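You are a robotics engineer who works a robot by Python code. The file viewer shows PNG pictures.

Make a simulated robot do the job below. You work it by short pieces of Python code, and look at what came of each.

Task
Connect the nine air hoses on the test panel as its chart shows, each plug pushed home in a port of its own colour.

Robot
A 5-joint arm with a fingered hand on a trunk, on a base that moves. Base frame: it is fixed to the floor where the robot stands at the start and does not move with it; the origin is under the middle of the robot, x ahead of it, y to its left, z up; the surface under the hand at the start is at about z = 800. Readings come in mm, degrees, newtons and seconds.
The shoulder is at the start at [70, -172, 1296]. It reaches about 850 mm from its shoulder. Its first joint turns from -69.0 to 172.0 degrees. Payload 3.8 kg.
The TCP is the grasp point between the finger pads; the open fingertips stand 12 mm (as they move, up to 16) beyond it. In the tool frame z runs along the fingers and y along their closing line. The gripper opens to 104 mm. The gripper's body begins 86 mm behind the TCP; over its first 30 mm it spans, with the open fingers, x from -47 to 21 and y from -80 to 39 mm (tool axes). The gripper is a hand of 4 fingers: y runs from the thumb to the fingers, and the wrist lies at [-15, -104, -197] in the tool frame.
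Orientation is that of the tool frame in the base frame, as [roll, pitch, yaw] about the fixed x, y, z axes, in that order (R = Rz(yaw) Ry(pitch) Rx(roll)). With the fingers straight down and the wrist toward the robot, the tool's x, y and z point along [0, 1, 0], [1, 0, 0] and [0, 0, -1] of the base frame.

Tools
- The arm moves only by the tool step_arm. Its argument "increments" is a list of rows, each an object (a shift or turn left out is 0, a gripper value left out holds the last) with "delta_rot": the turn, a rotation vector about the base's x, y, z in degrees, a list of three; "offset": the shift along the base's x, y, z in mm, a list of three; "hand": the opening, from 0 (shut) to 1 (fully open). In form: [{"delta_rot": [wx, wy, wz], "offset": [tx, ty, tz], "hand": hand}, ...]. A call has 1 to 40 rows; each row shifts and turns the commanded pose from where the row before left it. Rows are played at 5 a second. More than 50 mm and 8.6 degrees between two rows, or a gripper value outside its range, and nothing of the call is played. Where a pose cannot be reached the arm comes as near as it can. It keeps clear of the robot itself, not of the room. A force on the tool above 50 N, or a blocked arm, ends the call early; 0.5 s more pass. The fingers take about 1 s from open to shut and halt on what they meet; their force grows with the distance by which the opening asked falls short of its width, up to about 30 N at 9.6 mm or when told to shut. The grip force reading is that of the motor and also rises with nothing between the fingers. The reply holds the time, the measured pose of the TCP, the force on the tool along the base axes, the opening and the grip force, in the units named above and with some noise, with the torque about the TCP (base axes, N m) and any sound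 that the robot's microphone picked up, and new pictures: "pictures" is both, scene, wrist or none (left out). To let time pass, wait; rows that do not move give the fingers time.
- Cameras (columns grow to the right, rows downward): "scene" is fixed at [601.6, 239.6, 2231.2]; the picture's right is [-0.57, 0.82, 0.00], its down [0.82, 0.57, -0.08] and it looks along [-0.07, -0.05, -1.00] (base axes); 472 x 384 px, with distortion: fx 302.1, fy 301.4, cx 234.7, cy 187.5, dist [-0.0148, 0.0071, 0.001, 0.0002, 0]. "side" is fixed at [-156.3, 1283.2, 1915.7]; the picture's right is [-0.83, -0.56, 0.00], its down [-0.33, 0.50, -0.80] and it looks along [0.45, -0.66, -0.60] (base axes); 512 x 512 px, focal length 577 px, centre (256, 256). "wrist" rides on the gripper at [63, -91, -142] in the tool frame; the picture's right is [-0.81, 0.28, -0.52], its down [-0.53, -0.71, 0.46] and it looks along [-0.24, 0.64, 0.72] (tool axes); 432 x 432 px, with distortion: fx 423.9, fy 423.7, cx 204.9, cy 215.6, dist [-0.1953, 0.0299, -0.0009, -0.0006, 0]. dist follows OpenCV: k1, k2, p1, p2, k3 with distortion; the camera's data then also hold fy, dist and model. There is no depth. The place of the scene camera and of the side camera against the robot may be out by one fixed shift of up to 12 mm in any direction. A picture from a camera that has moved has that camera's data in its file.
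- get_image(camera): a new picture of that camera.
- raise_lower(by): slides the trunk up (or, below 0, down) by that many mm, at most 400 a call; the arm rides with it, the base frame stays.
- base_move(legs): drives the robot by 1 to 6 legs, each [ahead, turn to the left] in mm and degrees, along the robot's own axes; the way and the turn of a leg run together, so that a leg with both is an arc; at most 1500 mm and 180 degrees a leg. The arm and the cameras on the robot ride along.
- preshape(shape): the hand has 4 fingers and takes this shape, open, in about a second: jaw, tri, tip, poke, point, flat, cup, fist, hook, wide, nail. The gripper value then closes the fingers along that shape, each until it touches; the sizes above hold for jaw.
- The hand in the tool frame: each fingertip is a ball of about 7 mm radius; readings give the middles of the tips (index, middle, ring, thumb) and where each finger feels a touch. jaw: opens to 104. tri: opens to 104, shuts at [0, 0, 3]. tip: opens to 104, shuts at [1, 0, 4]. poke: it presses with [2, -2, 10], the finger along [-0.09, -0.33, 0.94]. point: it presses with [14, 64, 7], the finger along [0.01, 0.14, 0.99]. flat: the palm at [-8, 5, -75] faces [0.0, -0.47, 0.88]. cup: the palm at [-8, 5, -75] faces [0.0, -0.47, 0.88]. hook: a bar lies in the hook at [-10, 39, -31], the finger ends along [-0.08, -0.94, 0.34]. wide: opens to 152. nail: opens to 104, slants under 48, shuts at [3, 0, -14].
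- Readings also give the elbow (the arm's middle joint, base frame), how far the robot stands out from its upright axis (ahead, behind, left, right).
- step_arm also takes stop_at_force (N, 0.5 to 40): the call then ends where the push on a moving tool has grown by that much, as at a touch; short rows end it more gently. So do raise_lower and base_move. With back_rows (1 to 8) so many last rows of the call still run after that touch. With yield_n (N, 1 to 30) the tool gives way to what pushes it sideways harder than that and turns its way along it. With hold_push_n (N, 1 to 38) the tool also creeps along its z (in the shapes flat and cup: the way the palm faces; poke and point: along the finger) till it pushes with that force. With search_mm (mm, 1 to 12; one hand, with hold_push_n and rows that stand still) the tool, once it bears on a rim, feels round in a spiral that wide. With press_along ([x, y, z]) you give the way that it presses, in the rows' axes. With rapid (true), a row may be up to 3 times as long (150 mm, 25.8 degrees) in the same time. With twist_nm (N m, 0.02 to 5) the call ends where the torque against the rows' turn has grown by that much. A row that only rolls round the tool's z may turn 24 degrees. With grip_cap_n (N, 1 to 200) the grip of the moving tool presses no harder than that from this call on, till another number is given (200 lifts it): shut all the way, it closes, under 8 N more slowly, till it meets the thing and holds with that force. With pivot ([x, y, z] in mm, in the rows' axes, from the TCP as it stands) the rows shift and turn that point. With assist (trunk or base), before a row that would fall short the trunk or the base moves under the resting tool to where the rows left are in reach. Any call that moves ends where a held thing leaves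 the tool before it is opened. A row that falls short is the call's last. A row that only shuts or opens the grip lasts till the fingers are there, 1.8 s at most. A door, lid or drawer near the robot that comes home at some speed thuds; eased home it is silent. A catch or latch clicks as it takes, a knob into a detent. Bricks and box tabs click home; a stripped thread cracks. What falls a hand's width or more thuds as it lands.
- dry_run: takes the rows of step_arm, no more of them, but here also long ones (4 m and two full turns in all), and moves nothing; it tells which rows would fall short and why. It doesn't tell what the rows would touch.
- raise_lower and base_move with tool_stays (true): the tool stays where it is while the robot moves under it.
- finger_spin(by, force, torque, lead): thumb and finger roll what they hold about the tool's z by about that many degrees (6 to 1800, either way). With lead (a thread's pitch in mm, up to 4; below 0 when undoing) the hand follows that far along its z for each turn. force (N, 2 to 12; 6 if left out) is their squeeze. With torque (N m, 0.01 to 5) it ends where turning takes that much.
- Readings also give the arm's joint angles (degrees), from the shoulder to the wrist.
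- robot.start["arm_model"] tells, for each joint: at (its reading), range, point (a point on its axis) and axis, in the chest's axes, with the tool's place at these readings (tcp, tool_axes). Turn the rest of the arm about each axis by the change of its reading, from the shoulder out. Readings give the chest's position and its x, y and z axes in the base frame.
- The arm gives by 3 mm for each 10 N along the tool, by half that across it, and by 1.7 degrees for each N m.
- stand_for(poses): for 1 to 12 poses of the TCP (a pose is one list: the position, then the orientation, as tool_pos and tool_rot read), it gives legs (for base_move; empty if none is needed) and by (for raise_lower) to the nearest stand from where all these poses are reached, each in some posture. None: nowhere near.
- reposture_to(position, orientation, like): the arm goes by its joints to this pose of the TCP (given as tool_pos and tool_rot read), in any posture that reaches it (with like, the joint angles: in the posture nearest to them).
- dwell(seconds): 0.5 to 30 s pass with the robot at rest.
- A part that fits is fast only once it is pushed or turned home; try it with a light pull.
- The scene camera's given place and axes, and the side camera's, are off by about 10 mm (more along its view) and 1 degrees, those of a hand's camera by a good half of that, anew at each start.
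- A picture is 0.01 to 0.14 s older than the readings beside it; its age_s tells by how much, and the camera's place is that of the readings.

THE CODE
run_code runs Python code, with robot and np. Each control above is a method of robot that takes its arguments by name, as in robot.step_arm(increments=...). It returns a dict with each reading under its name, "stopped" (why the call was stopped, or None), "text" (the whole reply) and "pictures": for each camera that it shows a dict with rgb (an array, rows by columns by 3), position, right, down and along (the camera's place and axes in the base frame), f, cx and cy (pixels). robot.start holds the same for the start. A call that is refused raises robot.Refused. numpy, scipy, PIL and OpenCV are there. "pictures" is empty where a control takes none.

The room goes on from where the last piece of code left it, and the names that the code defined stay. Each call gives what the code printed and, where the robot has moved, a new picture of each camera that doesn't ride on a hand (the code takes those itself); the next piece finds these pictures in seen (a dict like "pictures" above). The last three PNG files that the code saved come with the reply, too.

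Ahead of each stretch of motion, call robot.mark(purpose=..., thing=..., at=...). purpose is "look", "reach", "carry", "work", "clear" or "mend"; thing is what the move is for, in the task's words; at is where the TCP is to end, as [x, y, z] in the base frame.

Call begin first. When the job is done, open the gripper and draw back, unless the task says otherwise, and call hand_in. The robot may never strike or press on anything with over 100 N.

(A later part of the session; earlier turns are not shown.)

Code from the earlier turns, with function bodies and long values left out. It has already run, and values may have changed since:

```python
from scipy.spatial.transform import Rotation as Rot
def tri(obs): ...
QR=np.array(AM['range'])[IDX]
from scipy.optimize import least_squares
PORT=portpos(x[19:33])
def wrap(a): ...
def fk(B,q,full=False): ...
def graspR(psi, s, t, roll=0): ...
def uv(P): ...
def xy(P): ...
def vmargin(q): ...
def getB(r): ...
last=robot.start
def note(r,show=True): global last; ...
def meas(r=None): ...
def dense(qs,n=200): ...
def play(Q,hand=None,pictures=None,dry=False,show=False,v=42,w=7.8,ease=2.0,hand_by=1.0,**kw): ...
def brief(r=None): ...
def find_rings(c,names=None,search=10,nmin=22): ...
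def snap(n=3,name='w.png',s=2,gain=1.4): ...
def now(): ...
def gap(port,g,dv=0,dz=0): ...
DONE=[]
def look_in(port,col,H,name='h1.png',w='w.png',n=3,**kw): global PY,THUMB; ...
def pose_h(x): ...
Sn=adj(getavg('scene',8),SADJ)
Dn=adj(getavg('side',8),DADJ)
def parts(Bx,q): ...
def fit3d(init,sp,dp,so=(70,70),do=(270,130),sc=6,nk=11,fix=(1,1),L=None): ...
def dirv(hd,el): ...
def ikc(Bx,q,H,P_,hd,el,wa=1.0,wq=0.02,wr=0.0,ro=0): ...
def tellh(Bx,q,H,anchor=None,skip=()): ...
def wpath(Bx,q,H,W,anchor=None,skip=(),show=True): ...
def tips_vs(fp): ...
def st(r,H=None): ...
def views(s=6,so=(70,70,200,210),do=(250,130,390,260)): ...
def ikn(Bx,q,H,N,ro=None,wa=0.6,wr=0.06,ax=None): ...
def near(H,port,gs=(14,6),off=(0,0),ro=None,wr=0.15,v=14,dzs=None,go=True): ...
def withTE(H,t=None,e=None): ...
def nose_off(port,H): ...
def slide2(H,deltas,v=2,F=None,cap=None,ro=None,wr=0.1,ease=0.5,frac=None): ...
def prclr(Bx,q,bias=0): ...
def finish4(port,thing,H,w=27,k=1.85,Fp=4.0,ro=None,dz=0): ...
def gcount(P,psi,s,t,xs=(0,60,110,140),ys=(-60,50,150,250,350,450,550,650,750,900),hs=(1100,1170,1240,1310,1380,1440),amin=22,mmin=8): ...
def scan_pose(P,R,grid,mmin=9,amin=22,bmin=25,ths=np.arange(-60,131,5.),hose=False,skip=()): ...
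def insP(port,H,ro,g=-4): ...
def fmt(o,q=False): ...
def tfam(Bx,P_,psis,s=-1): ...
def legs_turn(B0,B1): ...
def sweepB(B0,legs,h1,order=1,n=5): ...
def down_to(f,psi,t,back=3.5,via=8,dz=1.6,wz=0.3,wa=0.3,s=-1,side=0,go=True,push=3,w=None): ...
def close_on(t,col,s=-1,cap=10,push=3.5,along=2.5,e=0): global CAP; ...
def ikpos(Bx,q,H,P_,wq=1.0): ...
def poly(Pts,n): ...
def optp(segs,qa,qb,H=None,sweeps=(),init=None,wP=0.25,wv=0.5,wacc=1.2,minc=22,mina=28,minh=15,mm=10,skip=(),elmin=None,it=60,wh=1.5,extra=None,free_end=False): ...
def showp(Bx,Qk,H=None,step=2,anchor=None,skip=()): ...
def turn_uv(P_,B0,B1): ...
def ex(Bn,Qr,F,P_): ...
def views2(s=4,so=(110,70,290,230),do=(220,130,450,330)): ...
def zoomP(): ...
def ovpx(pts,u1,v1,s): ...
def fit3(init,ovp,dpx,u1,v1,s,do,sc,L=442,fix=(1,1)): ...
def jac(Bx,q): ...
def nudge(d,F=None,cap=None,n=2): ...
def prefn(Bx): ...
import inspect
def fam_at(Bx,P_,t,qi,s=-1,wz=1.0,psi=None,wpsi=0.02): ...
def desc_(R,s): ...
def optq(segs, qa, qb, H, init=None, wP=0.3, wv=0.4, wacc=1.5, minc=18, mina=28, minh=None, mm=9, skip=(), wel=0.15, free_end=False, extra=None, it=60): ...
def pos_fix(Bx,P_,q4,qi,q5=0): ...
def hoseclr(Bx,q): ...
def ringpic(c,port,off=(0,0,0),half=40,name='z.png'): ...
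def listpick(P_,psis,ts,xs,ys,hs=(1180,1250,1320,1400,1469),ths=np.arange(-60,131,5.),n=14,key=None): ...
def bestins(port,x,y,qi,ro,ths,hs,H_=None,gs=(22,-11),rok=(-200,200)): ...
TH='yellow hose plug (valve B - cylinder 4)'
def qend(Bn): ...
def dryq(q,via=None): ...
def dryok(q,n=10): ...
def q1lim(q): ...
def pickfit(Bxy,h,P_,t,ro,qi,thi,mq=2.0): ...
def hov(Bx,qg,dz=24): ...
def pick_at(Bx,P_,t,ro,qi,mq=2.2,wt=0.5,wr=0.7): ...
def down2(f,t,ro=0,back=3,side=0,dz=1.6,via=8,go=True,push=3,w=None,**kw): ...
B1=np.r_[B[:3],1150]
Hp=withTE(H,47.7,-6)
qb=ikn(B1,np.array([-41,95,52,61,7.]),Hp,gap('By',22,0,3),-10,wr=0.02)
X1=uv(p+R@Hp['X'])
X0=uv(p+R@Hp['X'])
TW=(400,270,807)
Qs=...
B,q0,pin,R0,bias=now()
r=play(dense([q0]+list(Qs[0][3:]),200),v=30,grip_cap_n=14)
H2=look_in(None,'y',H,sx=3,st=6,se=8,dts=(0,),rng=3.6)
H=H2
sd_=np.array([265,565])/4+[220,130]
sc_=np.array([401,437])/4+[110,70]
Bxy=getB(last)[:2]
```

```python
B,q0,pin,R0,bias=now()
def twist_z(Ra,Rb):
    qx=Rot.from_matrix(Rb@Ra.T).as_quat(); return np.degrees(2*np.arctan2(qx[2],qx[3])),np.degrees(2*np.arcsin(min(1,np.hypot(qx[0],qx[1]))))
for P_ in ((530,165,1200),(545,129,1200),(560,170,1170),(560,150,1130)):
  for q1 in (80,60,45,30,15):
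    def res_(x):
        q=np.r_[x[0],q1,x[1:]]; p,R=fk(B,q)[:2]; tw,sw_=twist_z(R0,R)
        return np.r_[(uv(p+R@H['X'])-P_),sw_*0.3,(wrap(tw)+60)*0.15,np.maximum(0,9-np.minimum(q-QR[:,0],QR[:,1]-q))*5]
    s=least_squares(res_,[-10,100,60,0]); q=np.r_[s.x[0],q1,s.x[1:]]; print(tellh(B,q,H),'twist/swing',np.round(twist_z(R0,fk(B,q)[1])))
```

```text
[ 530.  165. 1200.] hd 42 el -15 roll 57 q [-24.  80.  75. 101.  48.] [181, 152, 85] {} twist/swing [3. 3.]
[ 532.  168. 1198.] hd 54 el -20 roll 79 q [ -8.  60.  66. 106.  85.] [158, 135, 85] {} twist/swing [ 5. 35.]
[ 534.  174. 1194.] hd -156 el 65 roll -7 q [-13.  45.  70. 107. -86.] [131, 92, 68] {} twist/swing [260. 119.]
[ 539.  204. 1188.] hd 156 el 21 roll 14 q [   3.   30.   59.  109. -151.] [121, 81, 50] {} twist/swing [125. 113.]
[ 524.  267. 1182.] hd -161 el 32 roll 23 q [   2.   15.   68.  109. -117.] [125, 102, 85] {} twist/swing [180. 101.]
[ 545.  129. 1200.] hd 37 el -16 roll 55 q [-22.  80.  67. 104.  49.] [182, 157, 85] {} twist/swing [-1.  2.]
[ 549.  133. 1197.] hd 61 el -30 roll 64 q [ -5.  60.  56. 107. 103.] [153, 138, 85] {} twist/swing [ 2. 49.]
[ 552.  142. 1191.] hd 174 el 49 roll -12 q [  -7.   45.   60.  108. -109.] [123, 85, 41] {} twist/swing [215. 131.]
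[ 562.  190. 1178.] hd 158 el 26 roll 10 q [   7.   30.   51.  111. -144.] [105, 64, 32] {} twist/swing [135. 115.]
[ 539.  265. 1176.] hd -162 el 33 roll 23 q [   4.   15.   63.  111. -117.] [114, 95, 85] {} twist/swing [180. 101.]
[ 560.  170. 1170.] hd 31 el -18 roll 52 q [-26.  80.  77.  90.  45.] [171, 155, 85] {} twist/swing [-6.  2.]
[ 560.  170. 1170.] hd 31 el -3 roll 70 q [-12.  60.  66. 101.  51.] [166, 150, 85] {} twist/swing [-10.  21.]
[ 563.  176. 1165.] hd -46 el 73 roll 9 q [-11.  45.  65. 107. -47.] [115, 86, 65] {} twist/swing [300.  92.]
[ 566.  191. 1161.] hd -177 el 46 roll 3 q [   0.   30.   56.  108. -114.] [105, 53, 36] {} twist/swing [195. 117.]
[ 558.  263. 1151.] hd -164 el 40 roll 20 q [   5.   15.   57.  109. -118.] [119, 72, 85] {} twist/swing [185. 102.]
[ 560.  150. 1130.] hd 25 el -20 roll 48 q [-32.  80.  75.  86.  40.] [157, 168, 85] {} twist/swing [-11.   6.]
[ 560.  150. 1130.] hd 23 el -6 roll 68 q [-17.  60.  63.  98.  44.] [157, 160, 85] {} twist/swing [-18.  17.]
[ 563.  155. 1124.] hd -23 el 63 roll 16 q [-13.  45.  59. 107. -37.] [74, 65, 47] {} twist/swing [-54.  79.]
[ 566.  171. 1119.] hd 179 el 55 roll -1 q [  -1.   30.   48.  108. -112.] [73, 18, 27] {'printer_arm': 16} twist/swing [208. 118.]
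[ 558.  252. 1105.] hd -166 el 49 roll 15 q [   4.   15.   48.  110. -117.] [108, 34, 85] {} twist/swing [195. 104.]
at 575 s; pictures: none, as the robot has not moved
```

```python
for h in range(1400,1140,-50): print(h,tellh(np.r_[B[:3],h],q0,H))
r=note(robot.raise_lower(by=float(1150-B[3])),False); brief(); st(r,H)
H2=look_in(None,'y',H,sx=3,st=6,se=8,dts=(0,),rng=3.6)
views2()
```

```text
1400 [ 544.  130. 1198.] hd 38 el -16 roll 53 q [-24.  82.  68. 104.  47.] [182, 158, 85] {}
1350 [ 544.  130. 1148.] hd 38 el -16 roll 53 q [-24.  82.  68. 104.  47.] [164, 140, 85] {}
1300 [ 544.  130. 1098.] hd 38 el -16 roll 53 q [-24.  82.  68. 104.  47.] [154, 130, 85] {}
1250 [ 544.  130. 1048.] hd 38 el -16 roll 53 q [-24.  82.  68. 104.  47.] [135, 126, 78] {}
1200 [544. 130. 998.] hd 38 el -16 roll 53 q [-24.  82.  68. 104.  47.] [85, 98, 58] {}
1150 [544. 130. 948.] hd 38 el -16 roll 53 q [-24.  82.  68. 104.  47.] [35, 48, 24] {}
t 578.3 tcp uv [541.5 122.6 951.7] B [ 141.4  415.5   10.7 1150.5] q [-23.9  81.5  68.2 103.7  47.1] F uv [ 0.5  0.2 -0.5] w 10.6 gf 6.0 bias [-0.2  0.5  0.3] [-0.   0.   0.2] stopped None
t 578.3 F [0.5, 0.2, -0.5] w 10.6 gf 6.0 tips [1.6, 12.9, 3.5] [0.1, -10.3, 2.9] touch [[0.4, 7.7, 4.1], None, None, [-0.5, -6.0, 3.9]] z 949.7 [-0.1 -0.6]
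in hand [-1.74  0.57  9.02 45.98 -9.81] sd [0.45 0.53 0.93 1.04 1.32] 54 57 0.34
rings {}
plug centre from the tips middle: along 6.0, outward 2.2; tips apart 23.3 w 10.6 gf 6.0 [[0.4, 7.7, 4.1], None, None, [-0.5, -6.0, 3.9]]
   e from the tips 1.5
at 578 s; pictures: scene, side, h1.png, sd.png, sc.png
```

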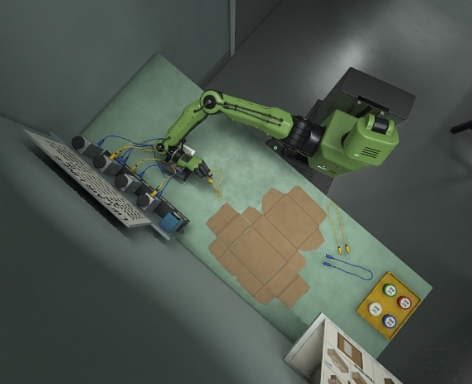

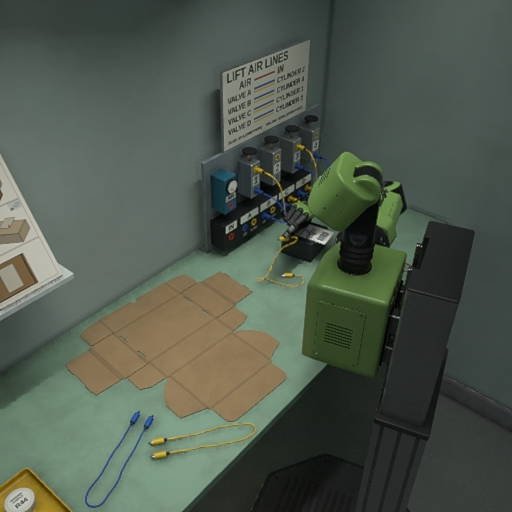

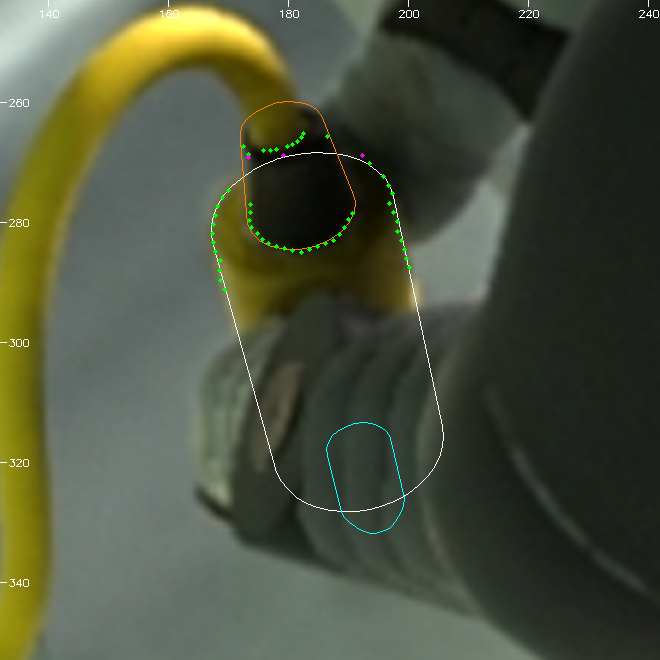

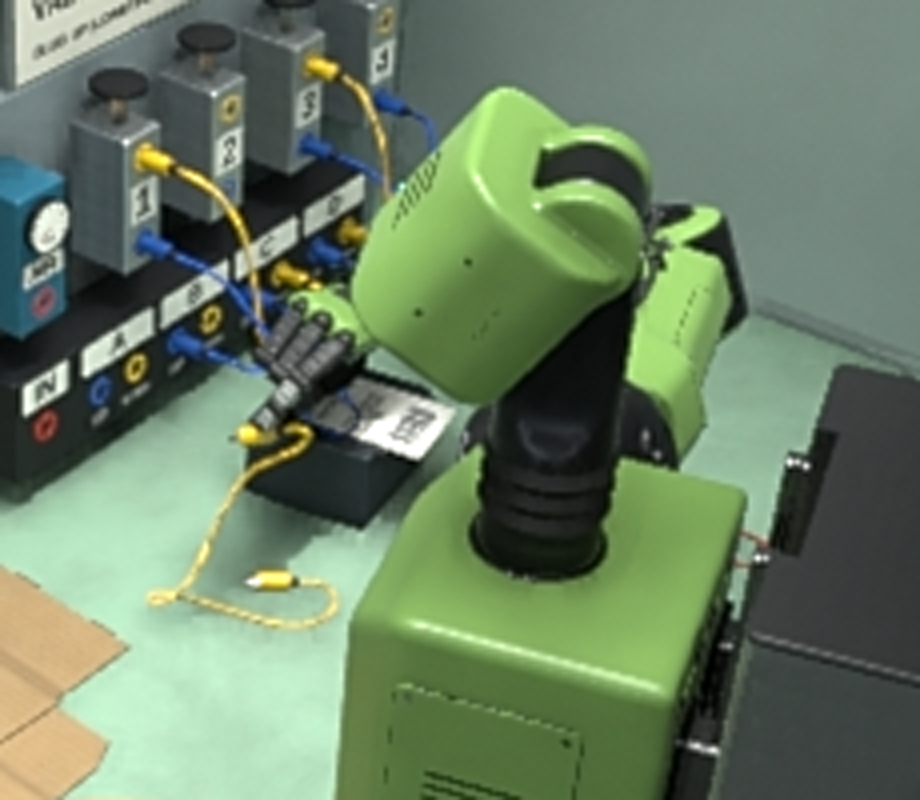

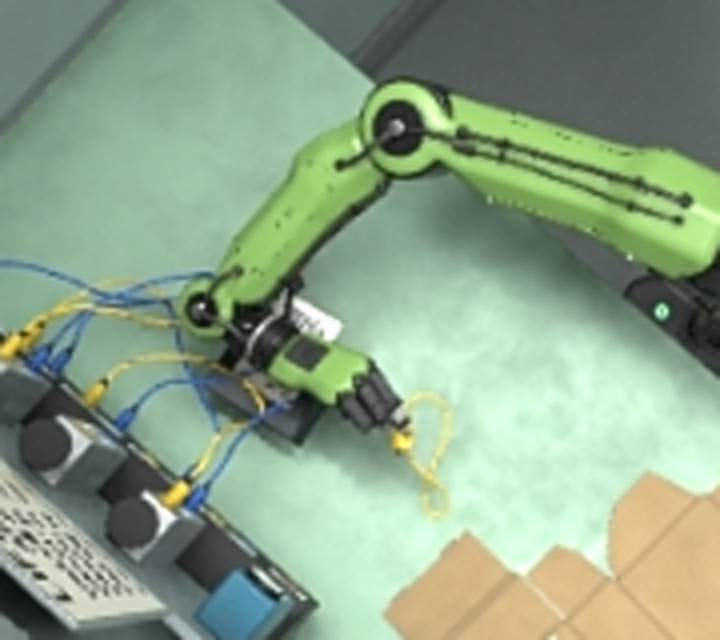

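```python
H=H2; B,q0,pin,R0,bias=now()
qb=ikn(B,np.array([-41,95,52,61,7.]),H,gap('By',24,0,4)-bias,-10,wr=0.02); p,R=fk(B,qb)[:2]; X1=uv(p+R@H['X']); p,R=fk(B,q0)[:2]; X0=uv(p+R@H['X'])
Qk=optq([(B,poly([X0,(565,50,975),(600,-20,965),(655,-60,925),X1],11))],q0,qb,H,None,wP=0.3,it=100,minh=22,minc=30)[0]
for q in Qk: print(tellh(B,q,H,(512,105,807)),round(float(vmargin(q[None])[0])),parts(B,q)['cam'],hoseclr(B,q))
```

```text
cost 455
[544. 130. 948.] hd 36 el -17 roll 53 q [-24.  82.  68. 104.  47.] [34, 47, 24] {} L 149 bend 100 az 145 11 [494. -50. 931.] {}
[555. 103. 957.] hd 33 el -20 roll 49 q [-25.  85.  63. 105.  48.] [58, 80, 26] {} L 160 bend 105 az 132 10 [500. -77. 956.] {}
[568.  74. 964.] hd 29 el -22 roll 45 q [-26.  88.  58. 106.  48.] [74, 114, 30] {} L 175 bend 107 az 118 9 [ 504. -102.  979.] {}
[581.  43. 971.] hd 23 el -24 roll 39 q [-27.  91.  51. 107.  47.] [78, 123, 22] {} L 194 bend 106 az 105 8 [ 505. -127. 1000.] {}
[592.  10. 975.] hd 16 el -23 roll 34 q [-29.  93.  45. 107.  45.] [83, 131, 18] {} L 212 bend 102 az 92 8 [ 503. -151. 1015.] {}
[599. -18. 967.] hd 11 el -22 roll 29 q [-31.  94.  41. 105.  40.] [77, 141, 20] {} L 221 bend 96 az 80 10 [ 498. -169. 1015.] {}
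[615. -36. 956.] hd 6 el -18 roll 23 q [-33.  95.  39. 101.  35.] [68, 143, 27] {} L 227 bend 87 az 68 14 [ 504. -178. 1011.] {}
[637. -50. 941.] hd 2 el -14 roll 15 q [-36.  96.  40.  94.  28.] [55, 138, 30] {} L 233 bend 75 az 56 21 [ 517. -182. 1002.] {}
[659. -61. 921.] hd -0 el -9 roll 7 q [-39.  97.  43.  85.  21.] [40, 131, 37] {} L 238 bend 64 az 42 27 [ 532. -182.  988.] {}
[680. -68. 898.] hd -1 el -4 roll -2 q [-41.  98.  46.  75.  14.] [31, 122, 17] {} L 243 bend 55 az 26 25 [ 548. -179.  971.] {}
[698. -72. 874.] hd -0 el 0 roll -11 q [-44.  99.  51.  64.   6.] [19, 115, -5] {'printer_hand': 19} L 249 bend 50 az 8 22 [ 562. -175.  954.] {'3b': (-4, 6, [571.0, -172.0, 938.0])}
at 578 s; pictures: none, as the robot has not moved
```

```python
r=play(dense(list(Qk),200),v=20,grip_cap_n=14,stop_at_force=5); brief(); st(r,H)
H2=look_in('By','y',H,sx=3,st=5,se=6,dts=(0,),rng=3.0)
views2()
```

```text
t 591.1 tcp uv [690.4 -72.7 879.3] B [ 141.4  415.8   10.7 1152.9] q [-44.3  98.4  50.8  64.    5.9] F uv [-1.3  1.   0.1] w 8.0 gf 6.5 bias [ 1.3  0.6 -0.2] [-0.1  0.  -0. ] stopped None
t 591.1 F [-1.2, 1.1, 0.1] w 8.0 gf 6.5 tips [0.9, 11.9, 3.4] [0.0, -11.8, 3.6] touch [[0.1, 8.0, 4.9], None, None, [0.0, -6.2, 4.5]] z 876.5 [ 0.5 -0.8]
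in hand [-1.44  0.32  9.48 49.28 -6.05] sd [0.45 0.53 1.01 0.66 1.29] 57 58 0.38
rings {'By': ([-0.2, 0.8], 11.63, 39)}
plug centre from the tips middle: along 5.7, outward 2.5; tips apart 23.7 w 8.0 gf 6.5 [[0.1, 8.0, 4.9], None, None, [0.0, -6.2, 4.5]]
   e from the tips 1.8
nose-port uv [-24.9   0.9   2.1] axis off deg [ 3.  -3.8]
at 591 s; pictures: scene, side, h1.png, sd.png, sc.png
```

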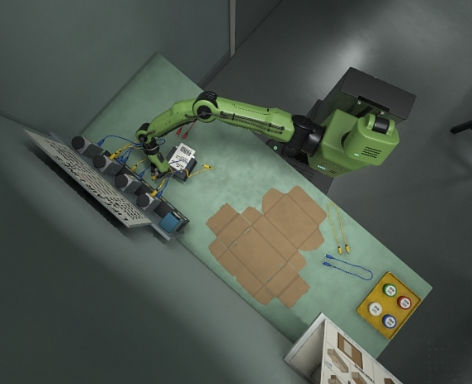

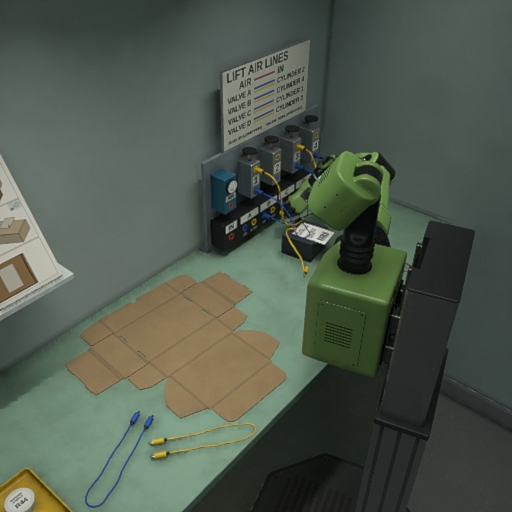

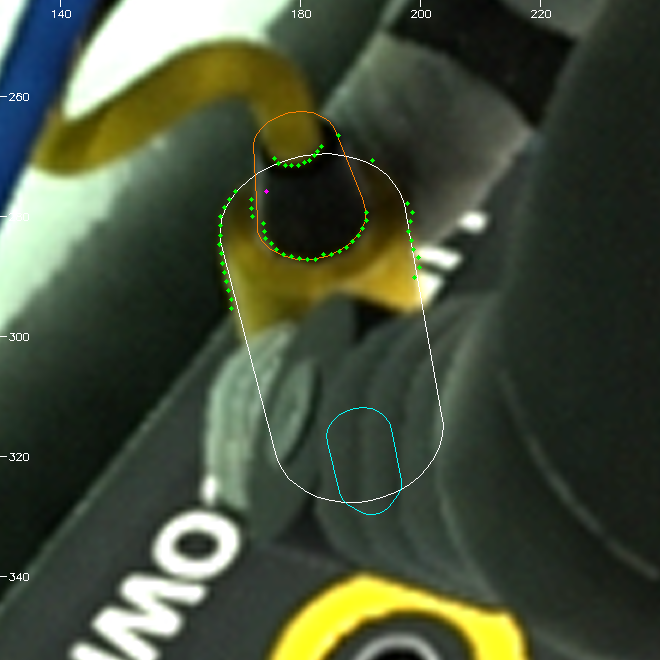

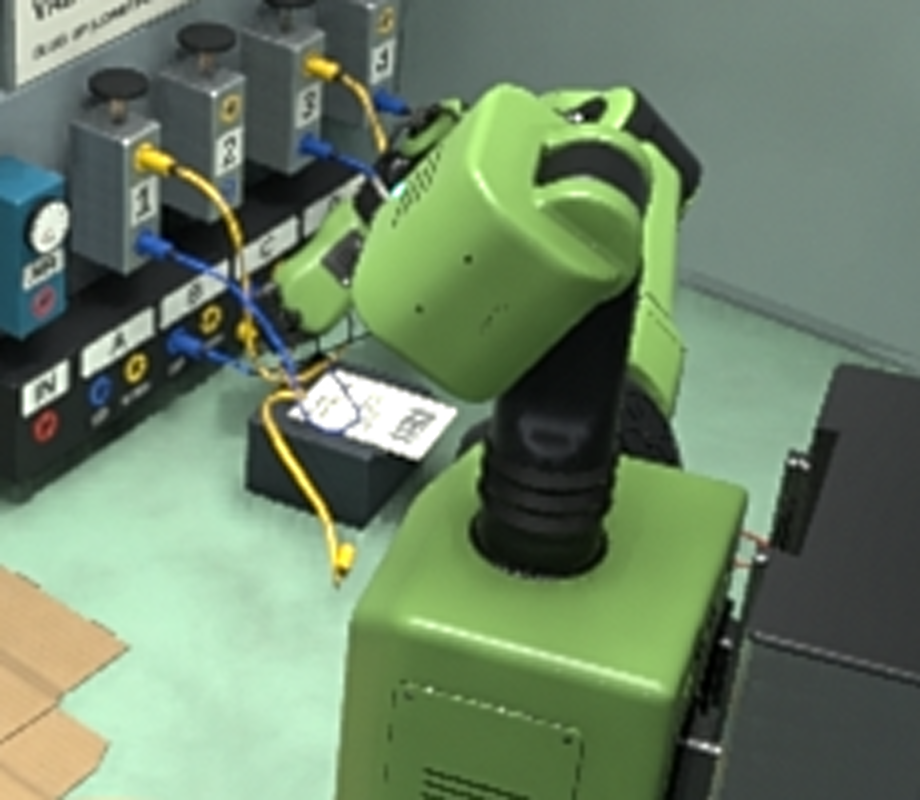

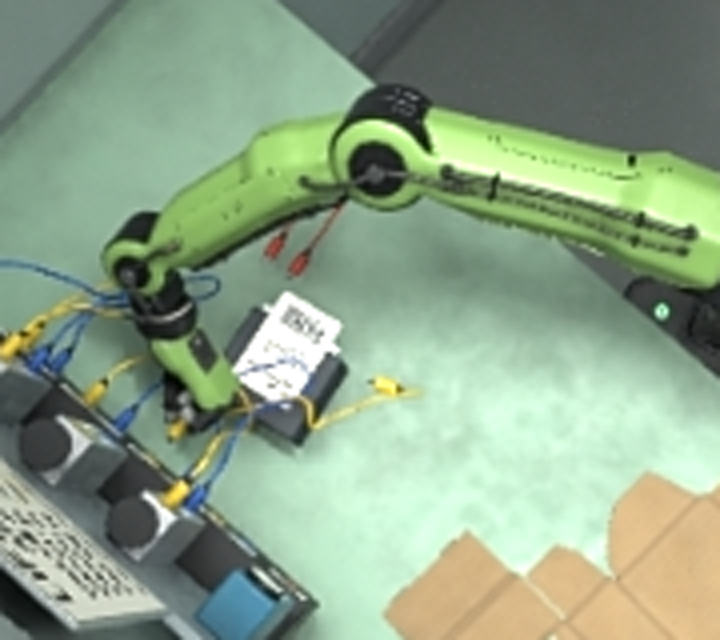

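View /workdir/runs/start0/w.png

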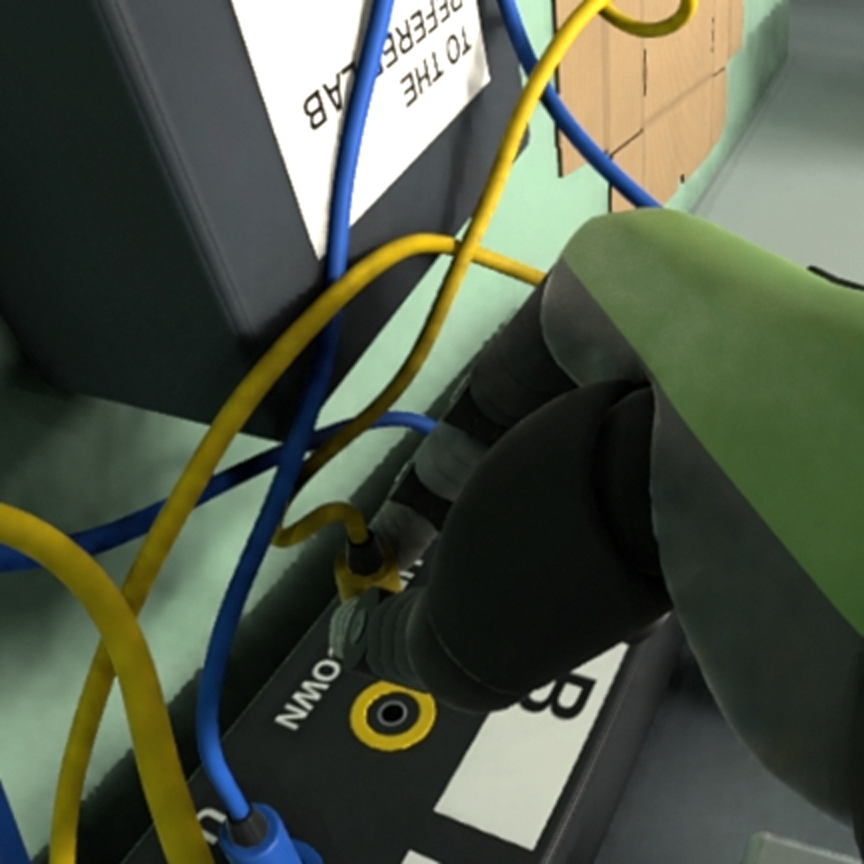

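```python
views(s=8,so=(135,140,225,200),do=(255,190,335,285))
r=note(robot.step_arm(increments=[{},{},{}]),False); brief()
```

```text
t 592.0 tcp uv [689.7 -73.4 878.8] B [ 141.9  415.5   10.7 1152.7] q [-44.3  98.4  50.9  63.8   5.9] F uv [-0.3 -0.2  0.9] w 8.0 gf 6.3 bias [-0.3  0.2 -0.1] [-0.1  0.  -0. ] stopped None
at 592 s; pictures: scene, side, sd.png, sc.png
```

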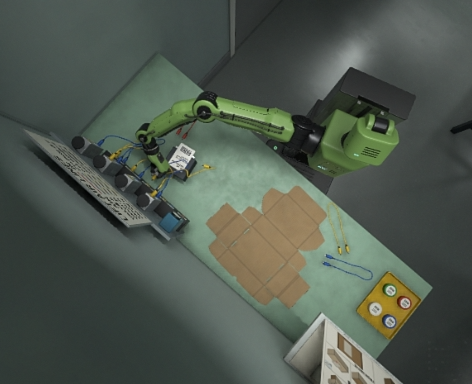

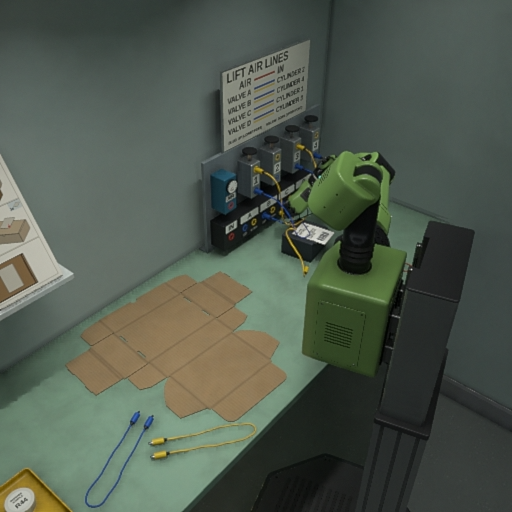

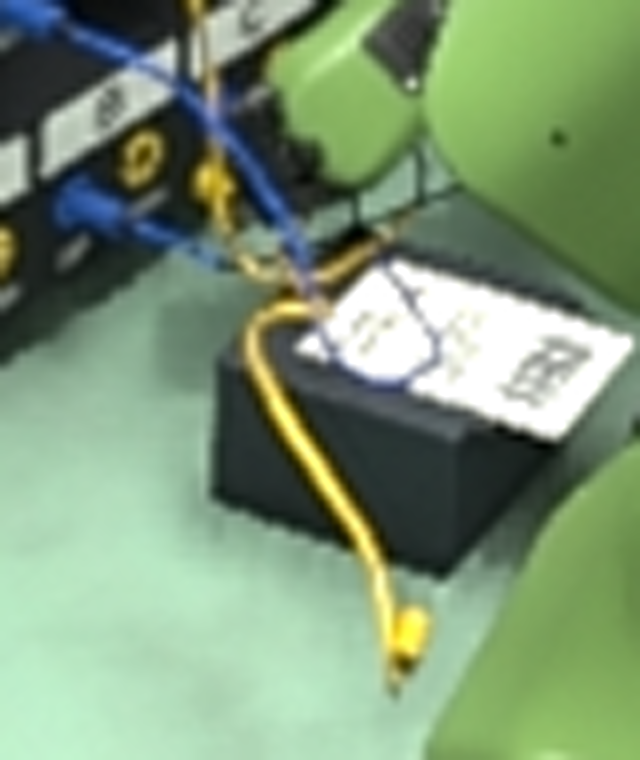

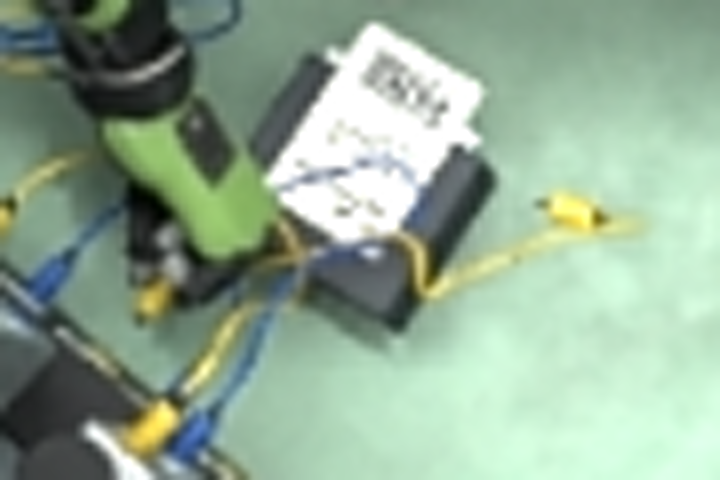

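```python
H=H2
robot.mark(purpose='work',thing=TH,at=[float(v) for v in (meas()[0]+xy([35,0,-3])).round(0)])
near(H,'By',(13,6),(-0.2,0.8),-15,dzs=(1.2,0.2),wr=0.03)
H2=look_in('By','y',H,sx=2,st=4,se=5,dts=(0,),rng=2.4)
print(nose_off('By',H),nose_off('By',H2))
```

```text
[709. -72. 872.] hd 0 el -0 roll -11 q [-41.  96.  53.  59.   5.] [13, 121, -17] {'printer_hand': 18}
[716. -72. 871.] hd 0 el -0 roll -14 q [-42.  97.  54.  56.   5.] [6, 115, -13] {'printer_hand': 19}
t 593.7 tcp uv [708.4 -71.9 876.3] B [ 140.1  415.5   10.7 1148.1] q [-42.1  97.9  53.8  57.2   5. ] F uv [-0.3  0.3  0. ] w 8.1 gf 6.4 bias [ 1.6  0.5 -0.4] [-0.   0.1  0.2] stopped None
t 593.7 F [-0.3, 0.3, 0.0] w 8.1 gf 6.4 tips [0.9, 11.9, 3.4] [-0.1, -11.4, 2.8] touch [[0.7, 7.1, 4.6], None, None, [1.2, -6.0, 4.3]] z 873.8 [ 1.3 -0.2]
in hand [-0.57  0.22  9.06 51.79 -7.13] sd [0.39 0.5  0.86 0.67 0.98] 64 67 0.25
rings {}
plug centre from the tips middle: along 5.2, outward 2.9; tips apart 23.3 w 8.1 gf 6.4 [[0.7, 7.1, 4.6], None, None, [1.2, -6.0, 4.3]]
   e from the tips 0.4
nose-port uv [-7.4 -0.6 -0.1] axis off deg [-1.1 -2.4]
[-5.55  0.29  1.06] [-6.45 -0.64 -0.11]
at 594 s; pictures: scene, side, w.png, h1.png
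```

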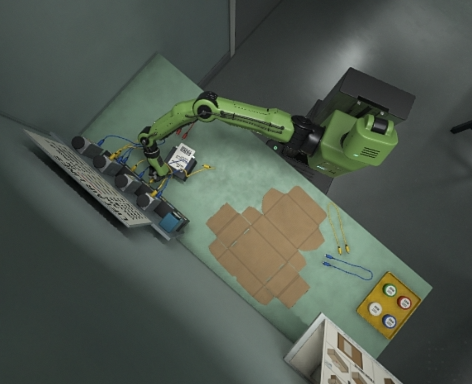

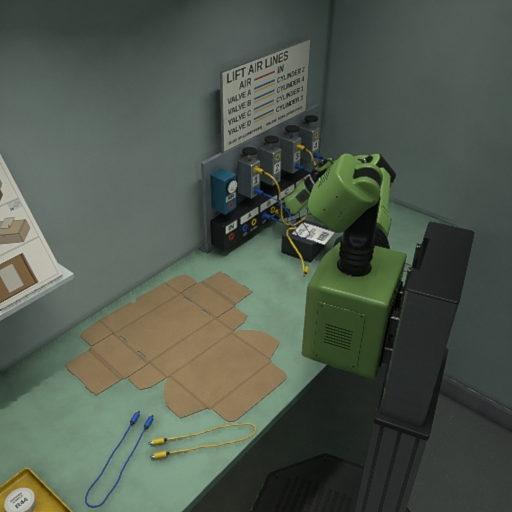

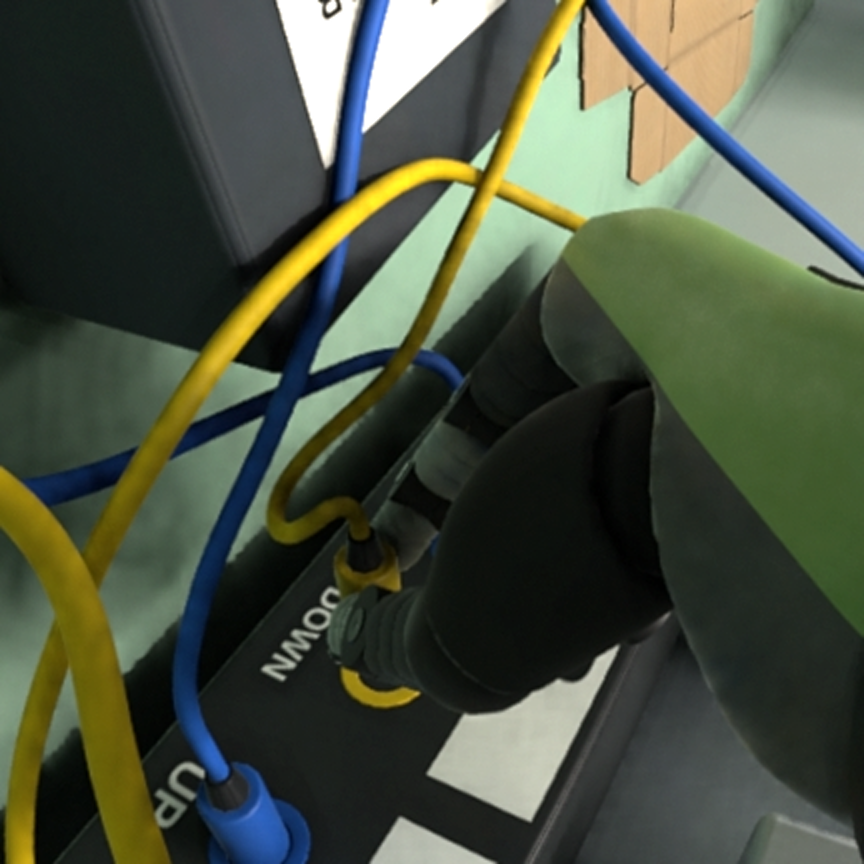

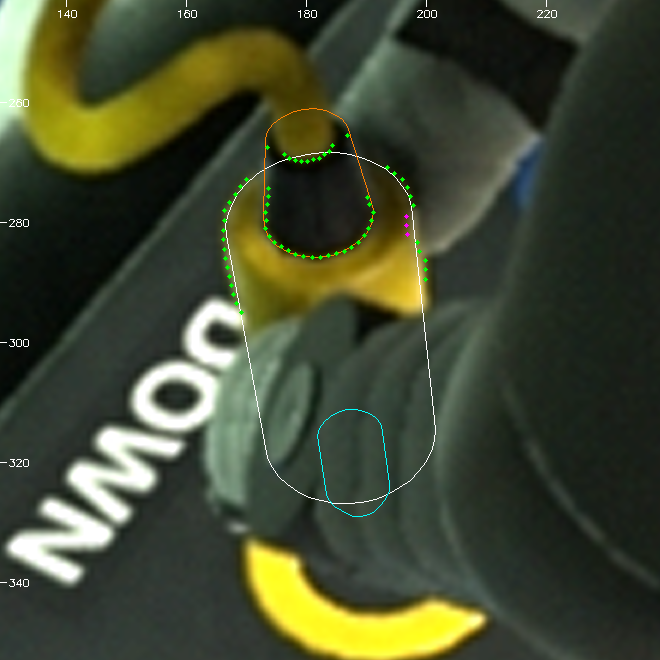

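```python
H=H2; c=snap(2,gain=1.6); rg=find_rings(c,['By'],nmin=8); off=uv(rg['By']['X']-PORT['By']); print(off,rg['By']['rad'],rg['By']['n'])
off=0.5*off+0.5*np.array([0,-0.2,0.8])
d=nose_off('By',H)-off; print(d)
r=slide2(H,[(-d[0]-3,-d[1],-d[2]+0.4),(-d[0]+5,-d[1],-d[2]+0.6)],v=3.5,F=5,cap=12,wr=0.03)
H2=look_in('By','y',H,sx=1.5,st=3,se=3,dts=(0,),rng=2.4)
print(nose_off('By',H),nose_off('By',H2))
```

```text
[-0.    0.72  0.78] 12.00799392573909 17
[-6.45 -0.9  -0.91]
t 595.0 tcp uv [718.4 -72.4 877. ] B [ 141.3  416.3   10.7 1148.2] q [-42.6  99.   55.2  53.7   1.7] F uv [-3.6 -0.4 -0.1] w 11.7 gf 10.5 bias [-0.  -1.1 -0.8] [ 0.1 -0.1 -0. ] stopped None
   heard None
t 595.0 F [-3.6, 0.0, -0.1] w 11.7 gf 10.5 tips [0.9, 12.7, 2.3] [1.0, -11.5, 2.1] touch [[2.1, 8.3, 4.8], None, None, [0.9, -4.4, 4.2]] z 874.7 [1.9 0.2]
in hand [ 0.5   1.25  8.53 54.14 -5.39] sd [0.33 0.48 0.8  0.43 1.06] 69 70 0.35
rings {}
plug centre from the tips middle: along 5.3, outward 3.3; tips apart 24.2 w 11.7 gf 10.5 [[2.1, 8.3, 4.8], None, None, [0.9, -4.4, 4.2]]
   e from the tips -0.5
nose-port uv [2.1 0.7 0.2] axis off deg [ 1.  -2.8]
[ 4.29 -0.31  1.95] [3.07 0.75 0.12]
at 595 s; pictures: scene, side, w.png, h1.png
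```

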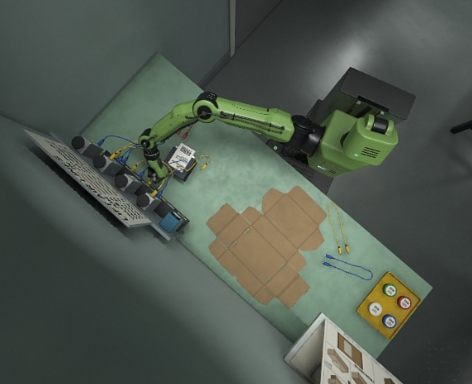

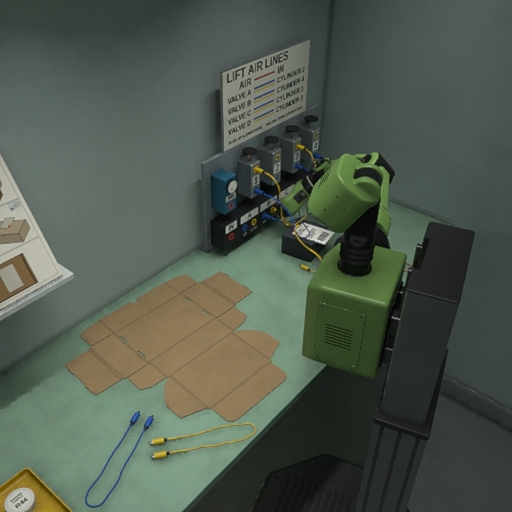

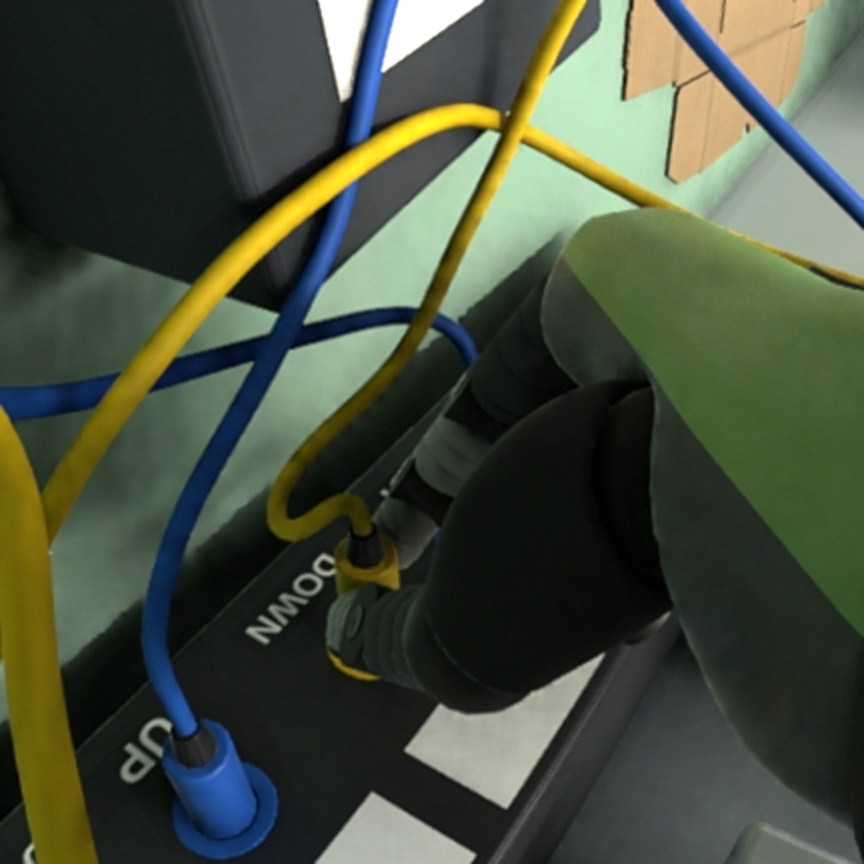

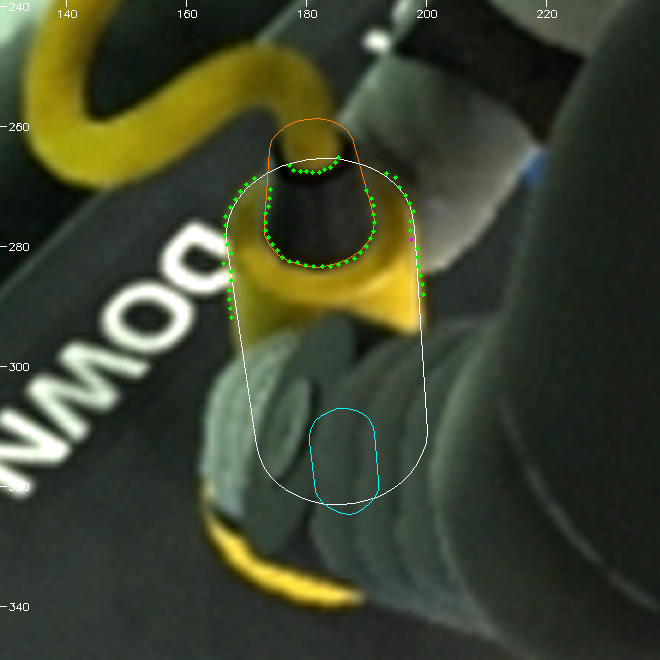

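```python
H=H2
r=slide2(H,[(3,0,-0.5),(13,0,1.2)],v=3,F=17,cap=22,wr=0.06,frac=(0.1,0.2))
print(nose_off('By',H)); H2=look_in('By','y',H,sx=2,st=4,se=4,dts=(0,),rng=3)
```

```text
t 596.6 tcp uv [728.5 -72.2 878.3] B [ 138.7  415.9   10.7 1146.5] q [-43.9 101.1  56.7  49.4   0.8] F uv [-12.2   0.4   1.7] w 8.9 gf 22.0 bias [ 0.5 -1.3  1.4] [ 0.1 -0.1 -0. ] stopped None
   heard snap
t 596.6 F [-12.1, 1.6, 1.7] w 8.9 gf 22.0 tips [1.4, 12.6, 4.3] [4.2, -8.3, 2.3] touch [[2.7, 9.0, 4.5], None, None, [5.3, -3.5, 4.0]] z 875.4 [1.5 3.3]
[13.08  0.52  0.91]
in hand [ 5.07  2.    6.93 52.79 -8.16] sd [0.33 0.5  0.84 0.47 1.17] 74 74 0.26
rings {}
plug centre from the tips middle: along 1.5, outward 4.0; tips apart 21.2 w 8.9 gf 22.0 [[2.7, 9.0, 4.5], None, None, [5.3, -3.5, 4.0]]
   e from the tips -8.9
nose-port uv [ 8.  -1.  -0.7] axis off deg [-1.2 -0. ]
at 597 s; pictures: scene, side, w.png, h1.png
```

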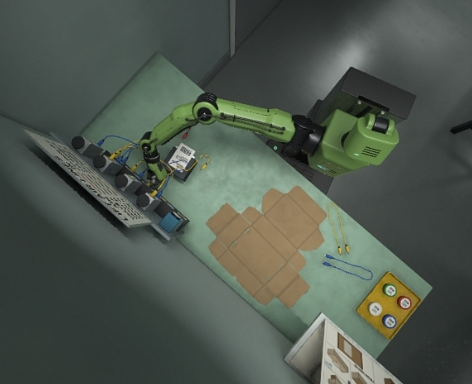

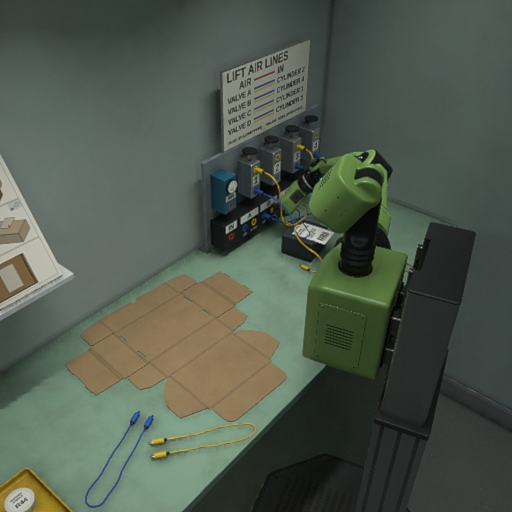

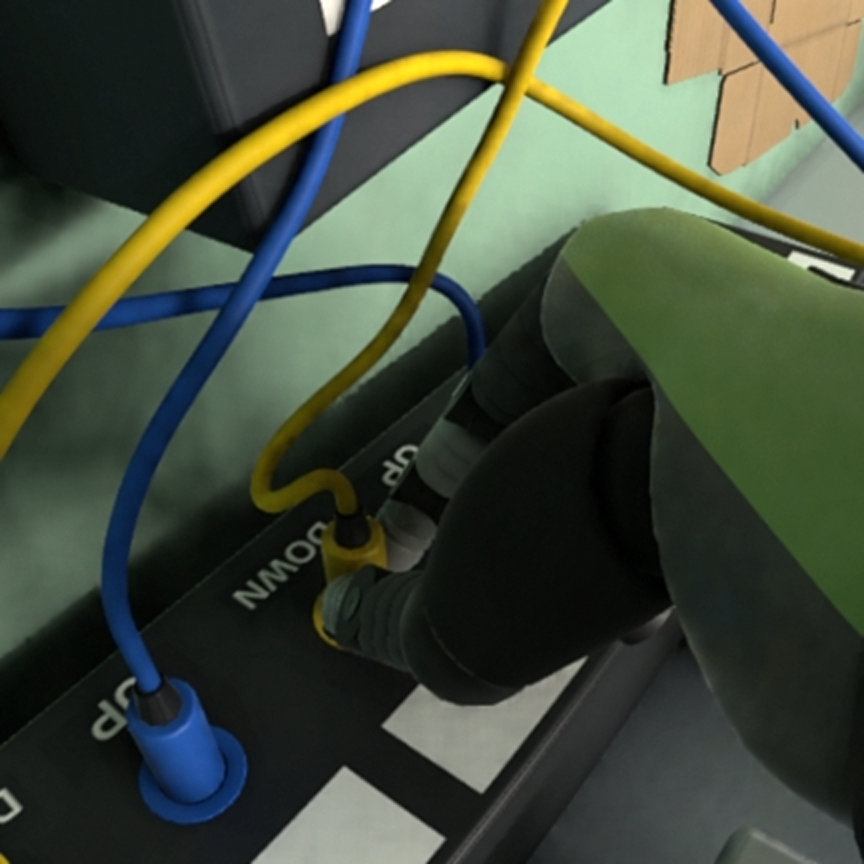

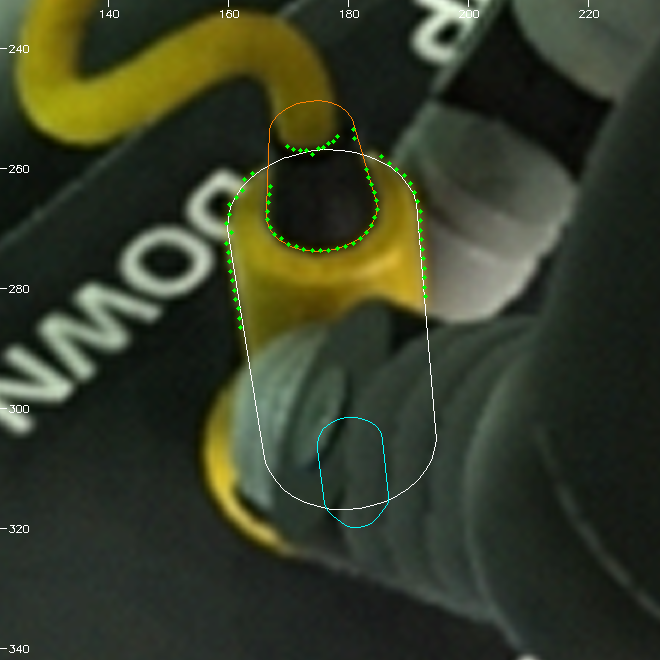

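```python
H=H2; ok=finish4('By',TH,H,Fp=4.5,dz=-1.5); print(ok,DONE)
views2()
```

```text
t 597.7 tcp uv [724.2 -69.8 879.6] B [ 141.   417.1   10.8 1148.5] q [-42.9  99.5  56.   51.8   0.4] F uv [2.  5.9 4.2] w 6.9 gf 0.1 bias [ 0.4 -1.1  1.9] [ 0.   0.1 -0.2] stopped None
   heard None
t 597.7 F [2.6, 5.7, 4.2] w 6.9 gf 0.1 tips [3.4, 5.2, 2.0] [-4.2, -0.7, -0.8] touch None z 876.5 None
t 598.4 tcp uv [722.1 -71.4 877.9] B [ 141.5  415.    10.7 1148.4] q [-42.9  99.4  55.8  52.2   0.6] F uv [-0.4  2.1  4.8] w 3.4 gf 5.2 bias [-0.1  1.   0.5] [-0.1  0.1  0.1] stopped None
   heard None
t 598.4 F [-0.2, 2.1, 4.8] w 3.4 gf 5.2 tips [0.9, 7.8, 3.8] [-2.4, -3.2, 1.5] touch [[2.8, 3.5, 4.9], None, None, [-0.2, -2.5, 7.0]] z 875.2 [ 3.6 -0.2]
pull -0.4
PULL TOO LIGHT
False ['Db', '3b', 'Dy', '4b', '3y', 'Bb', '1b', 'Cb', '1y', 'Cy']
at 598 s; pictures: scene, side, w.png, sd.png, sc.png
```

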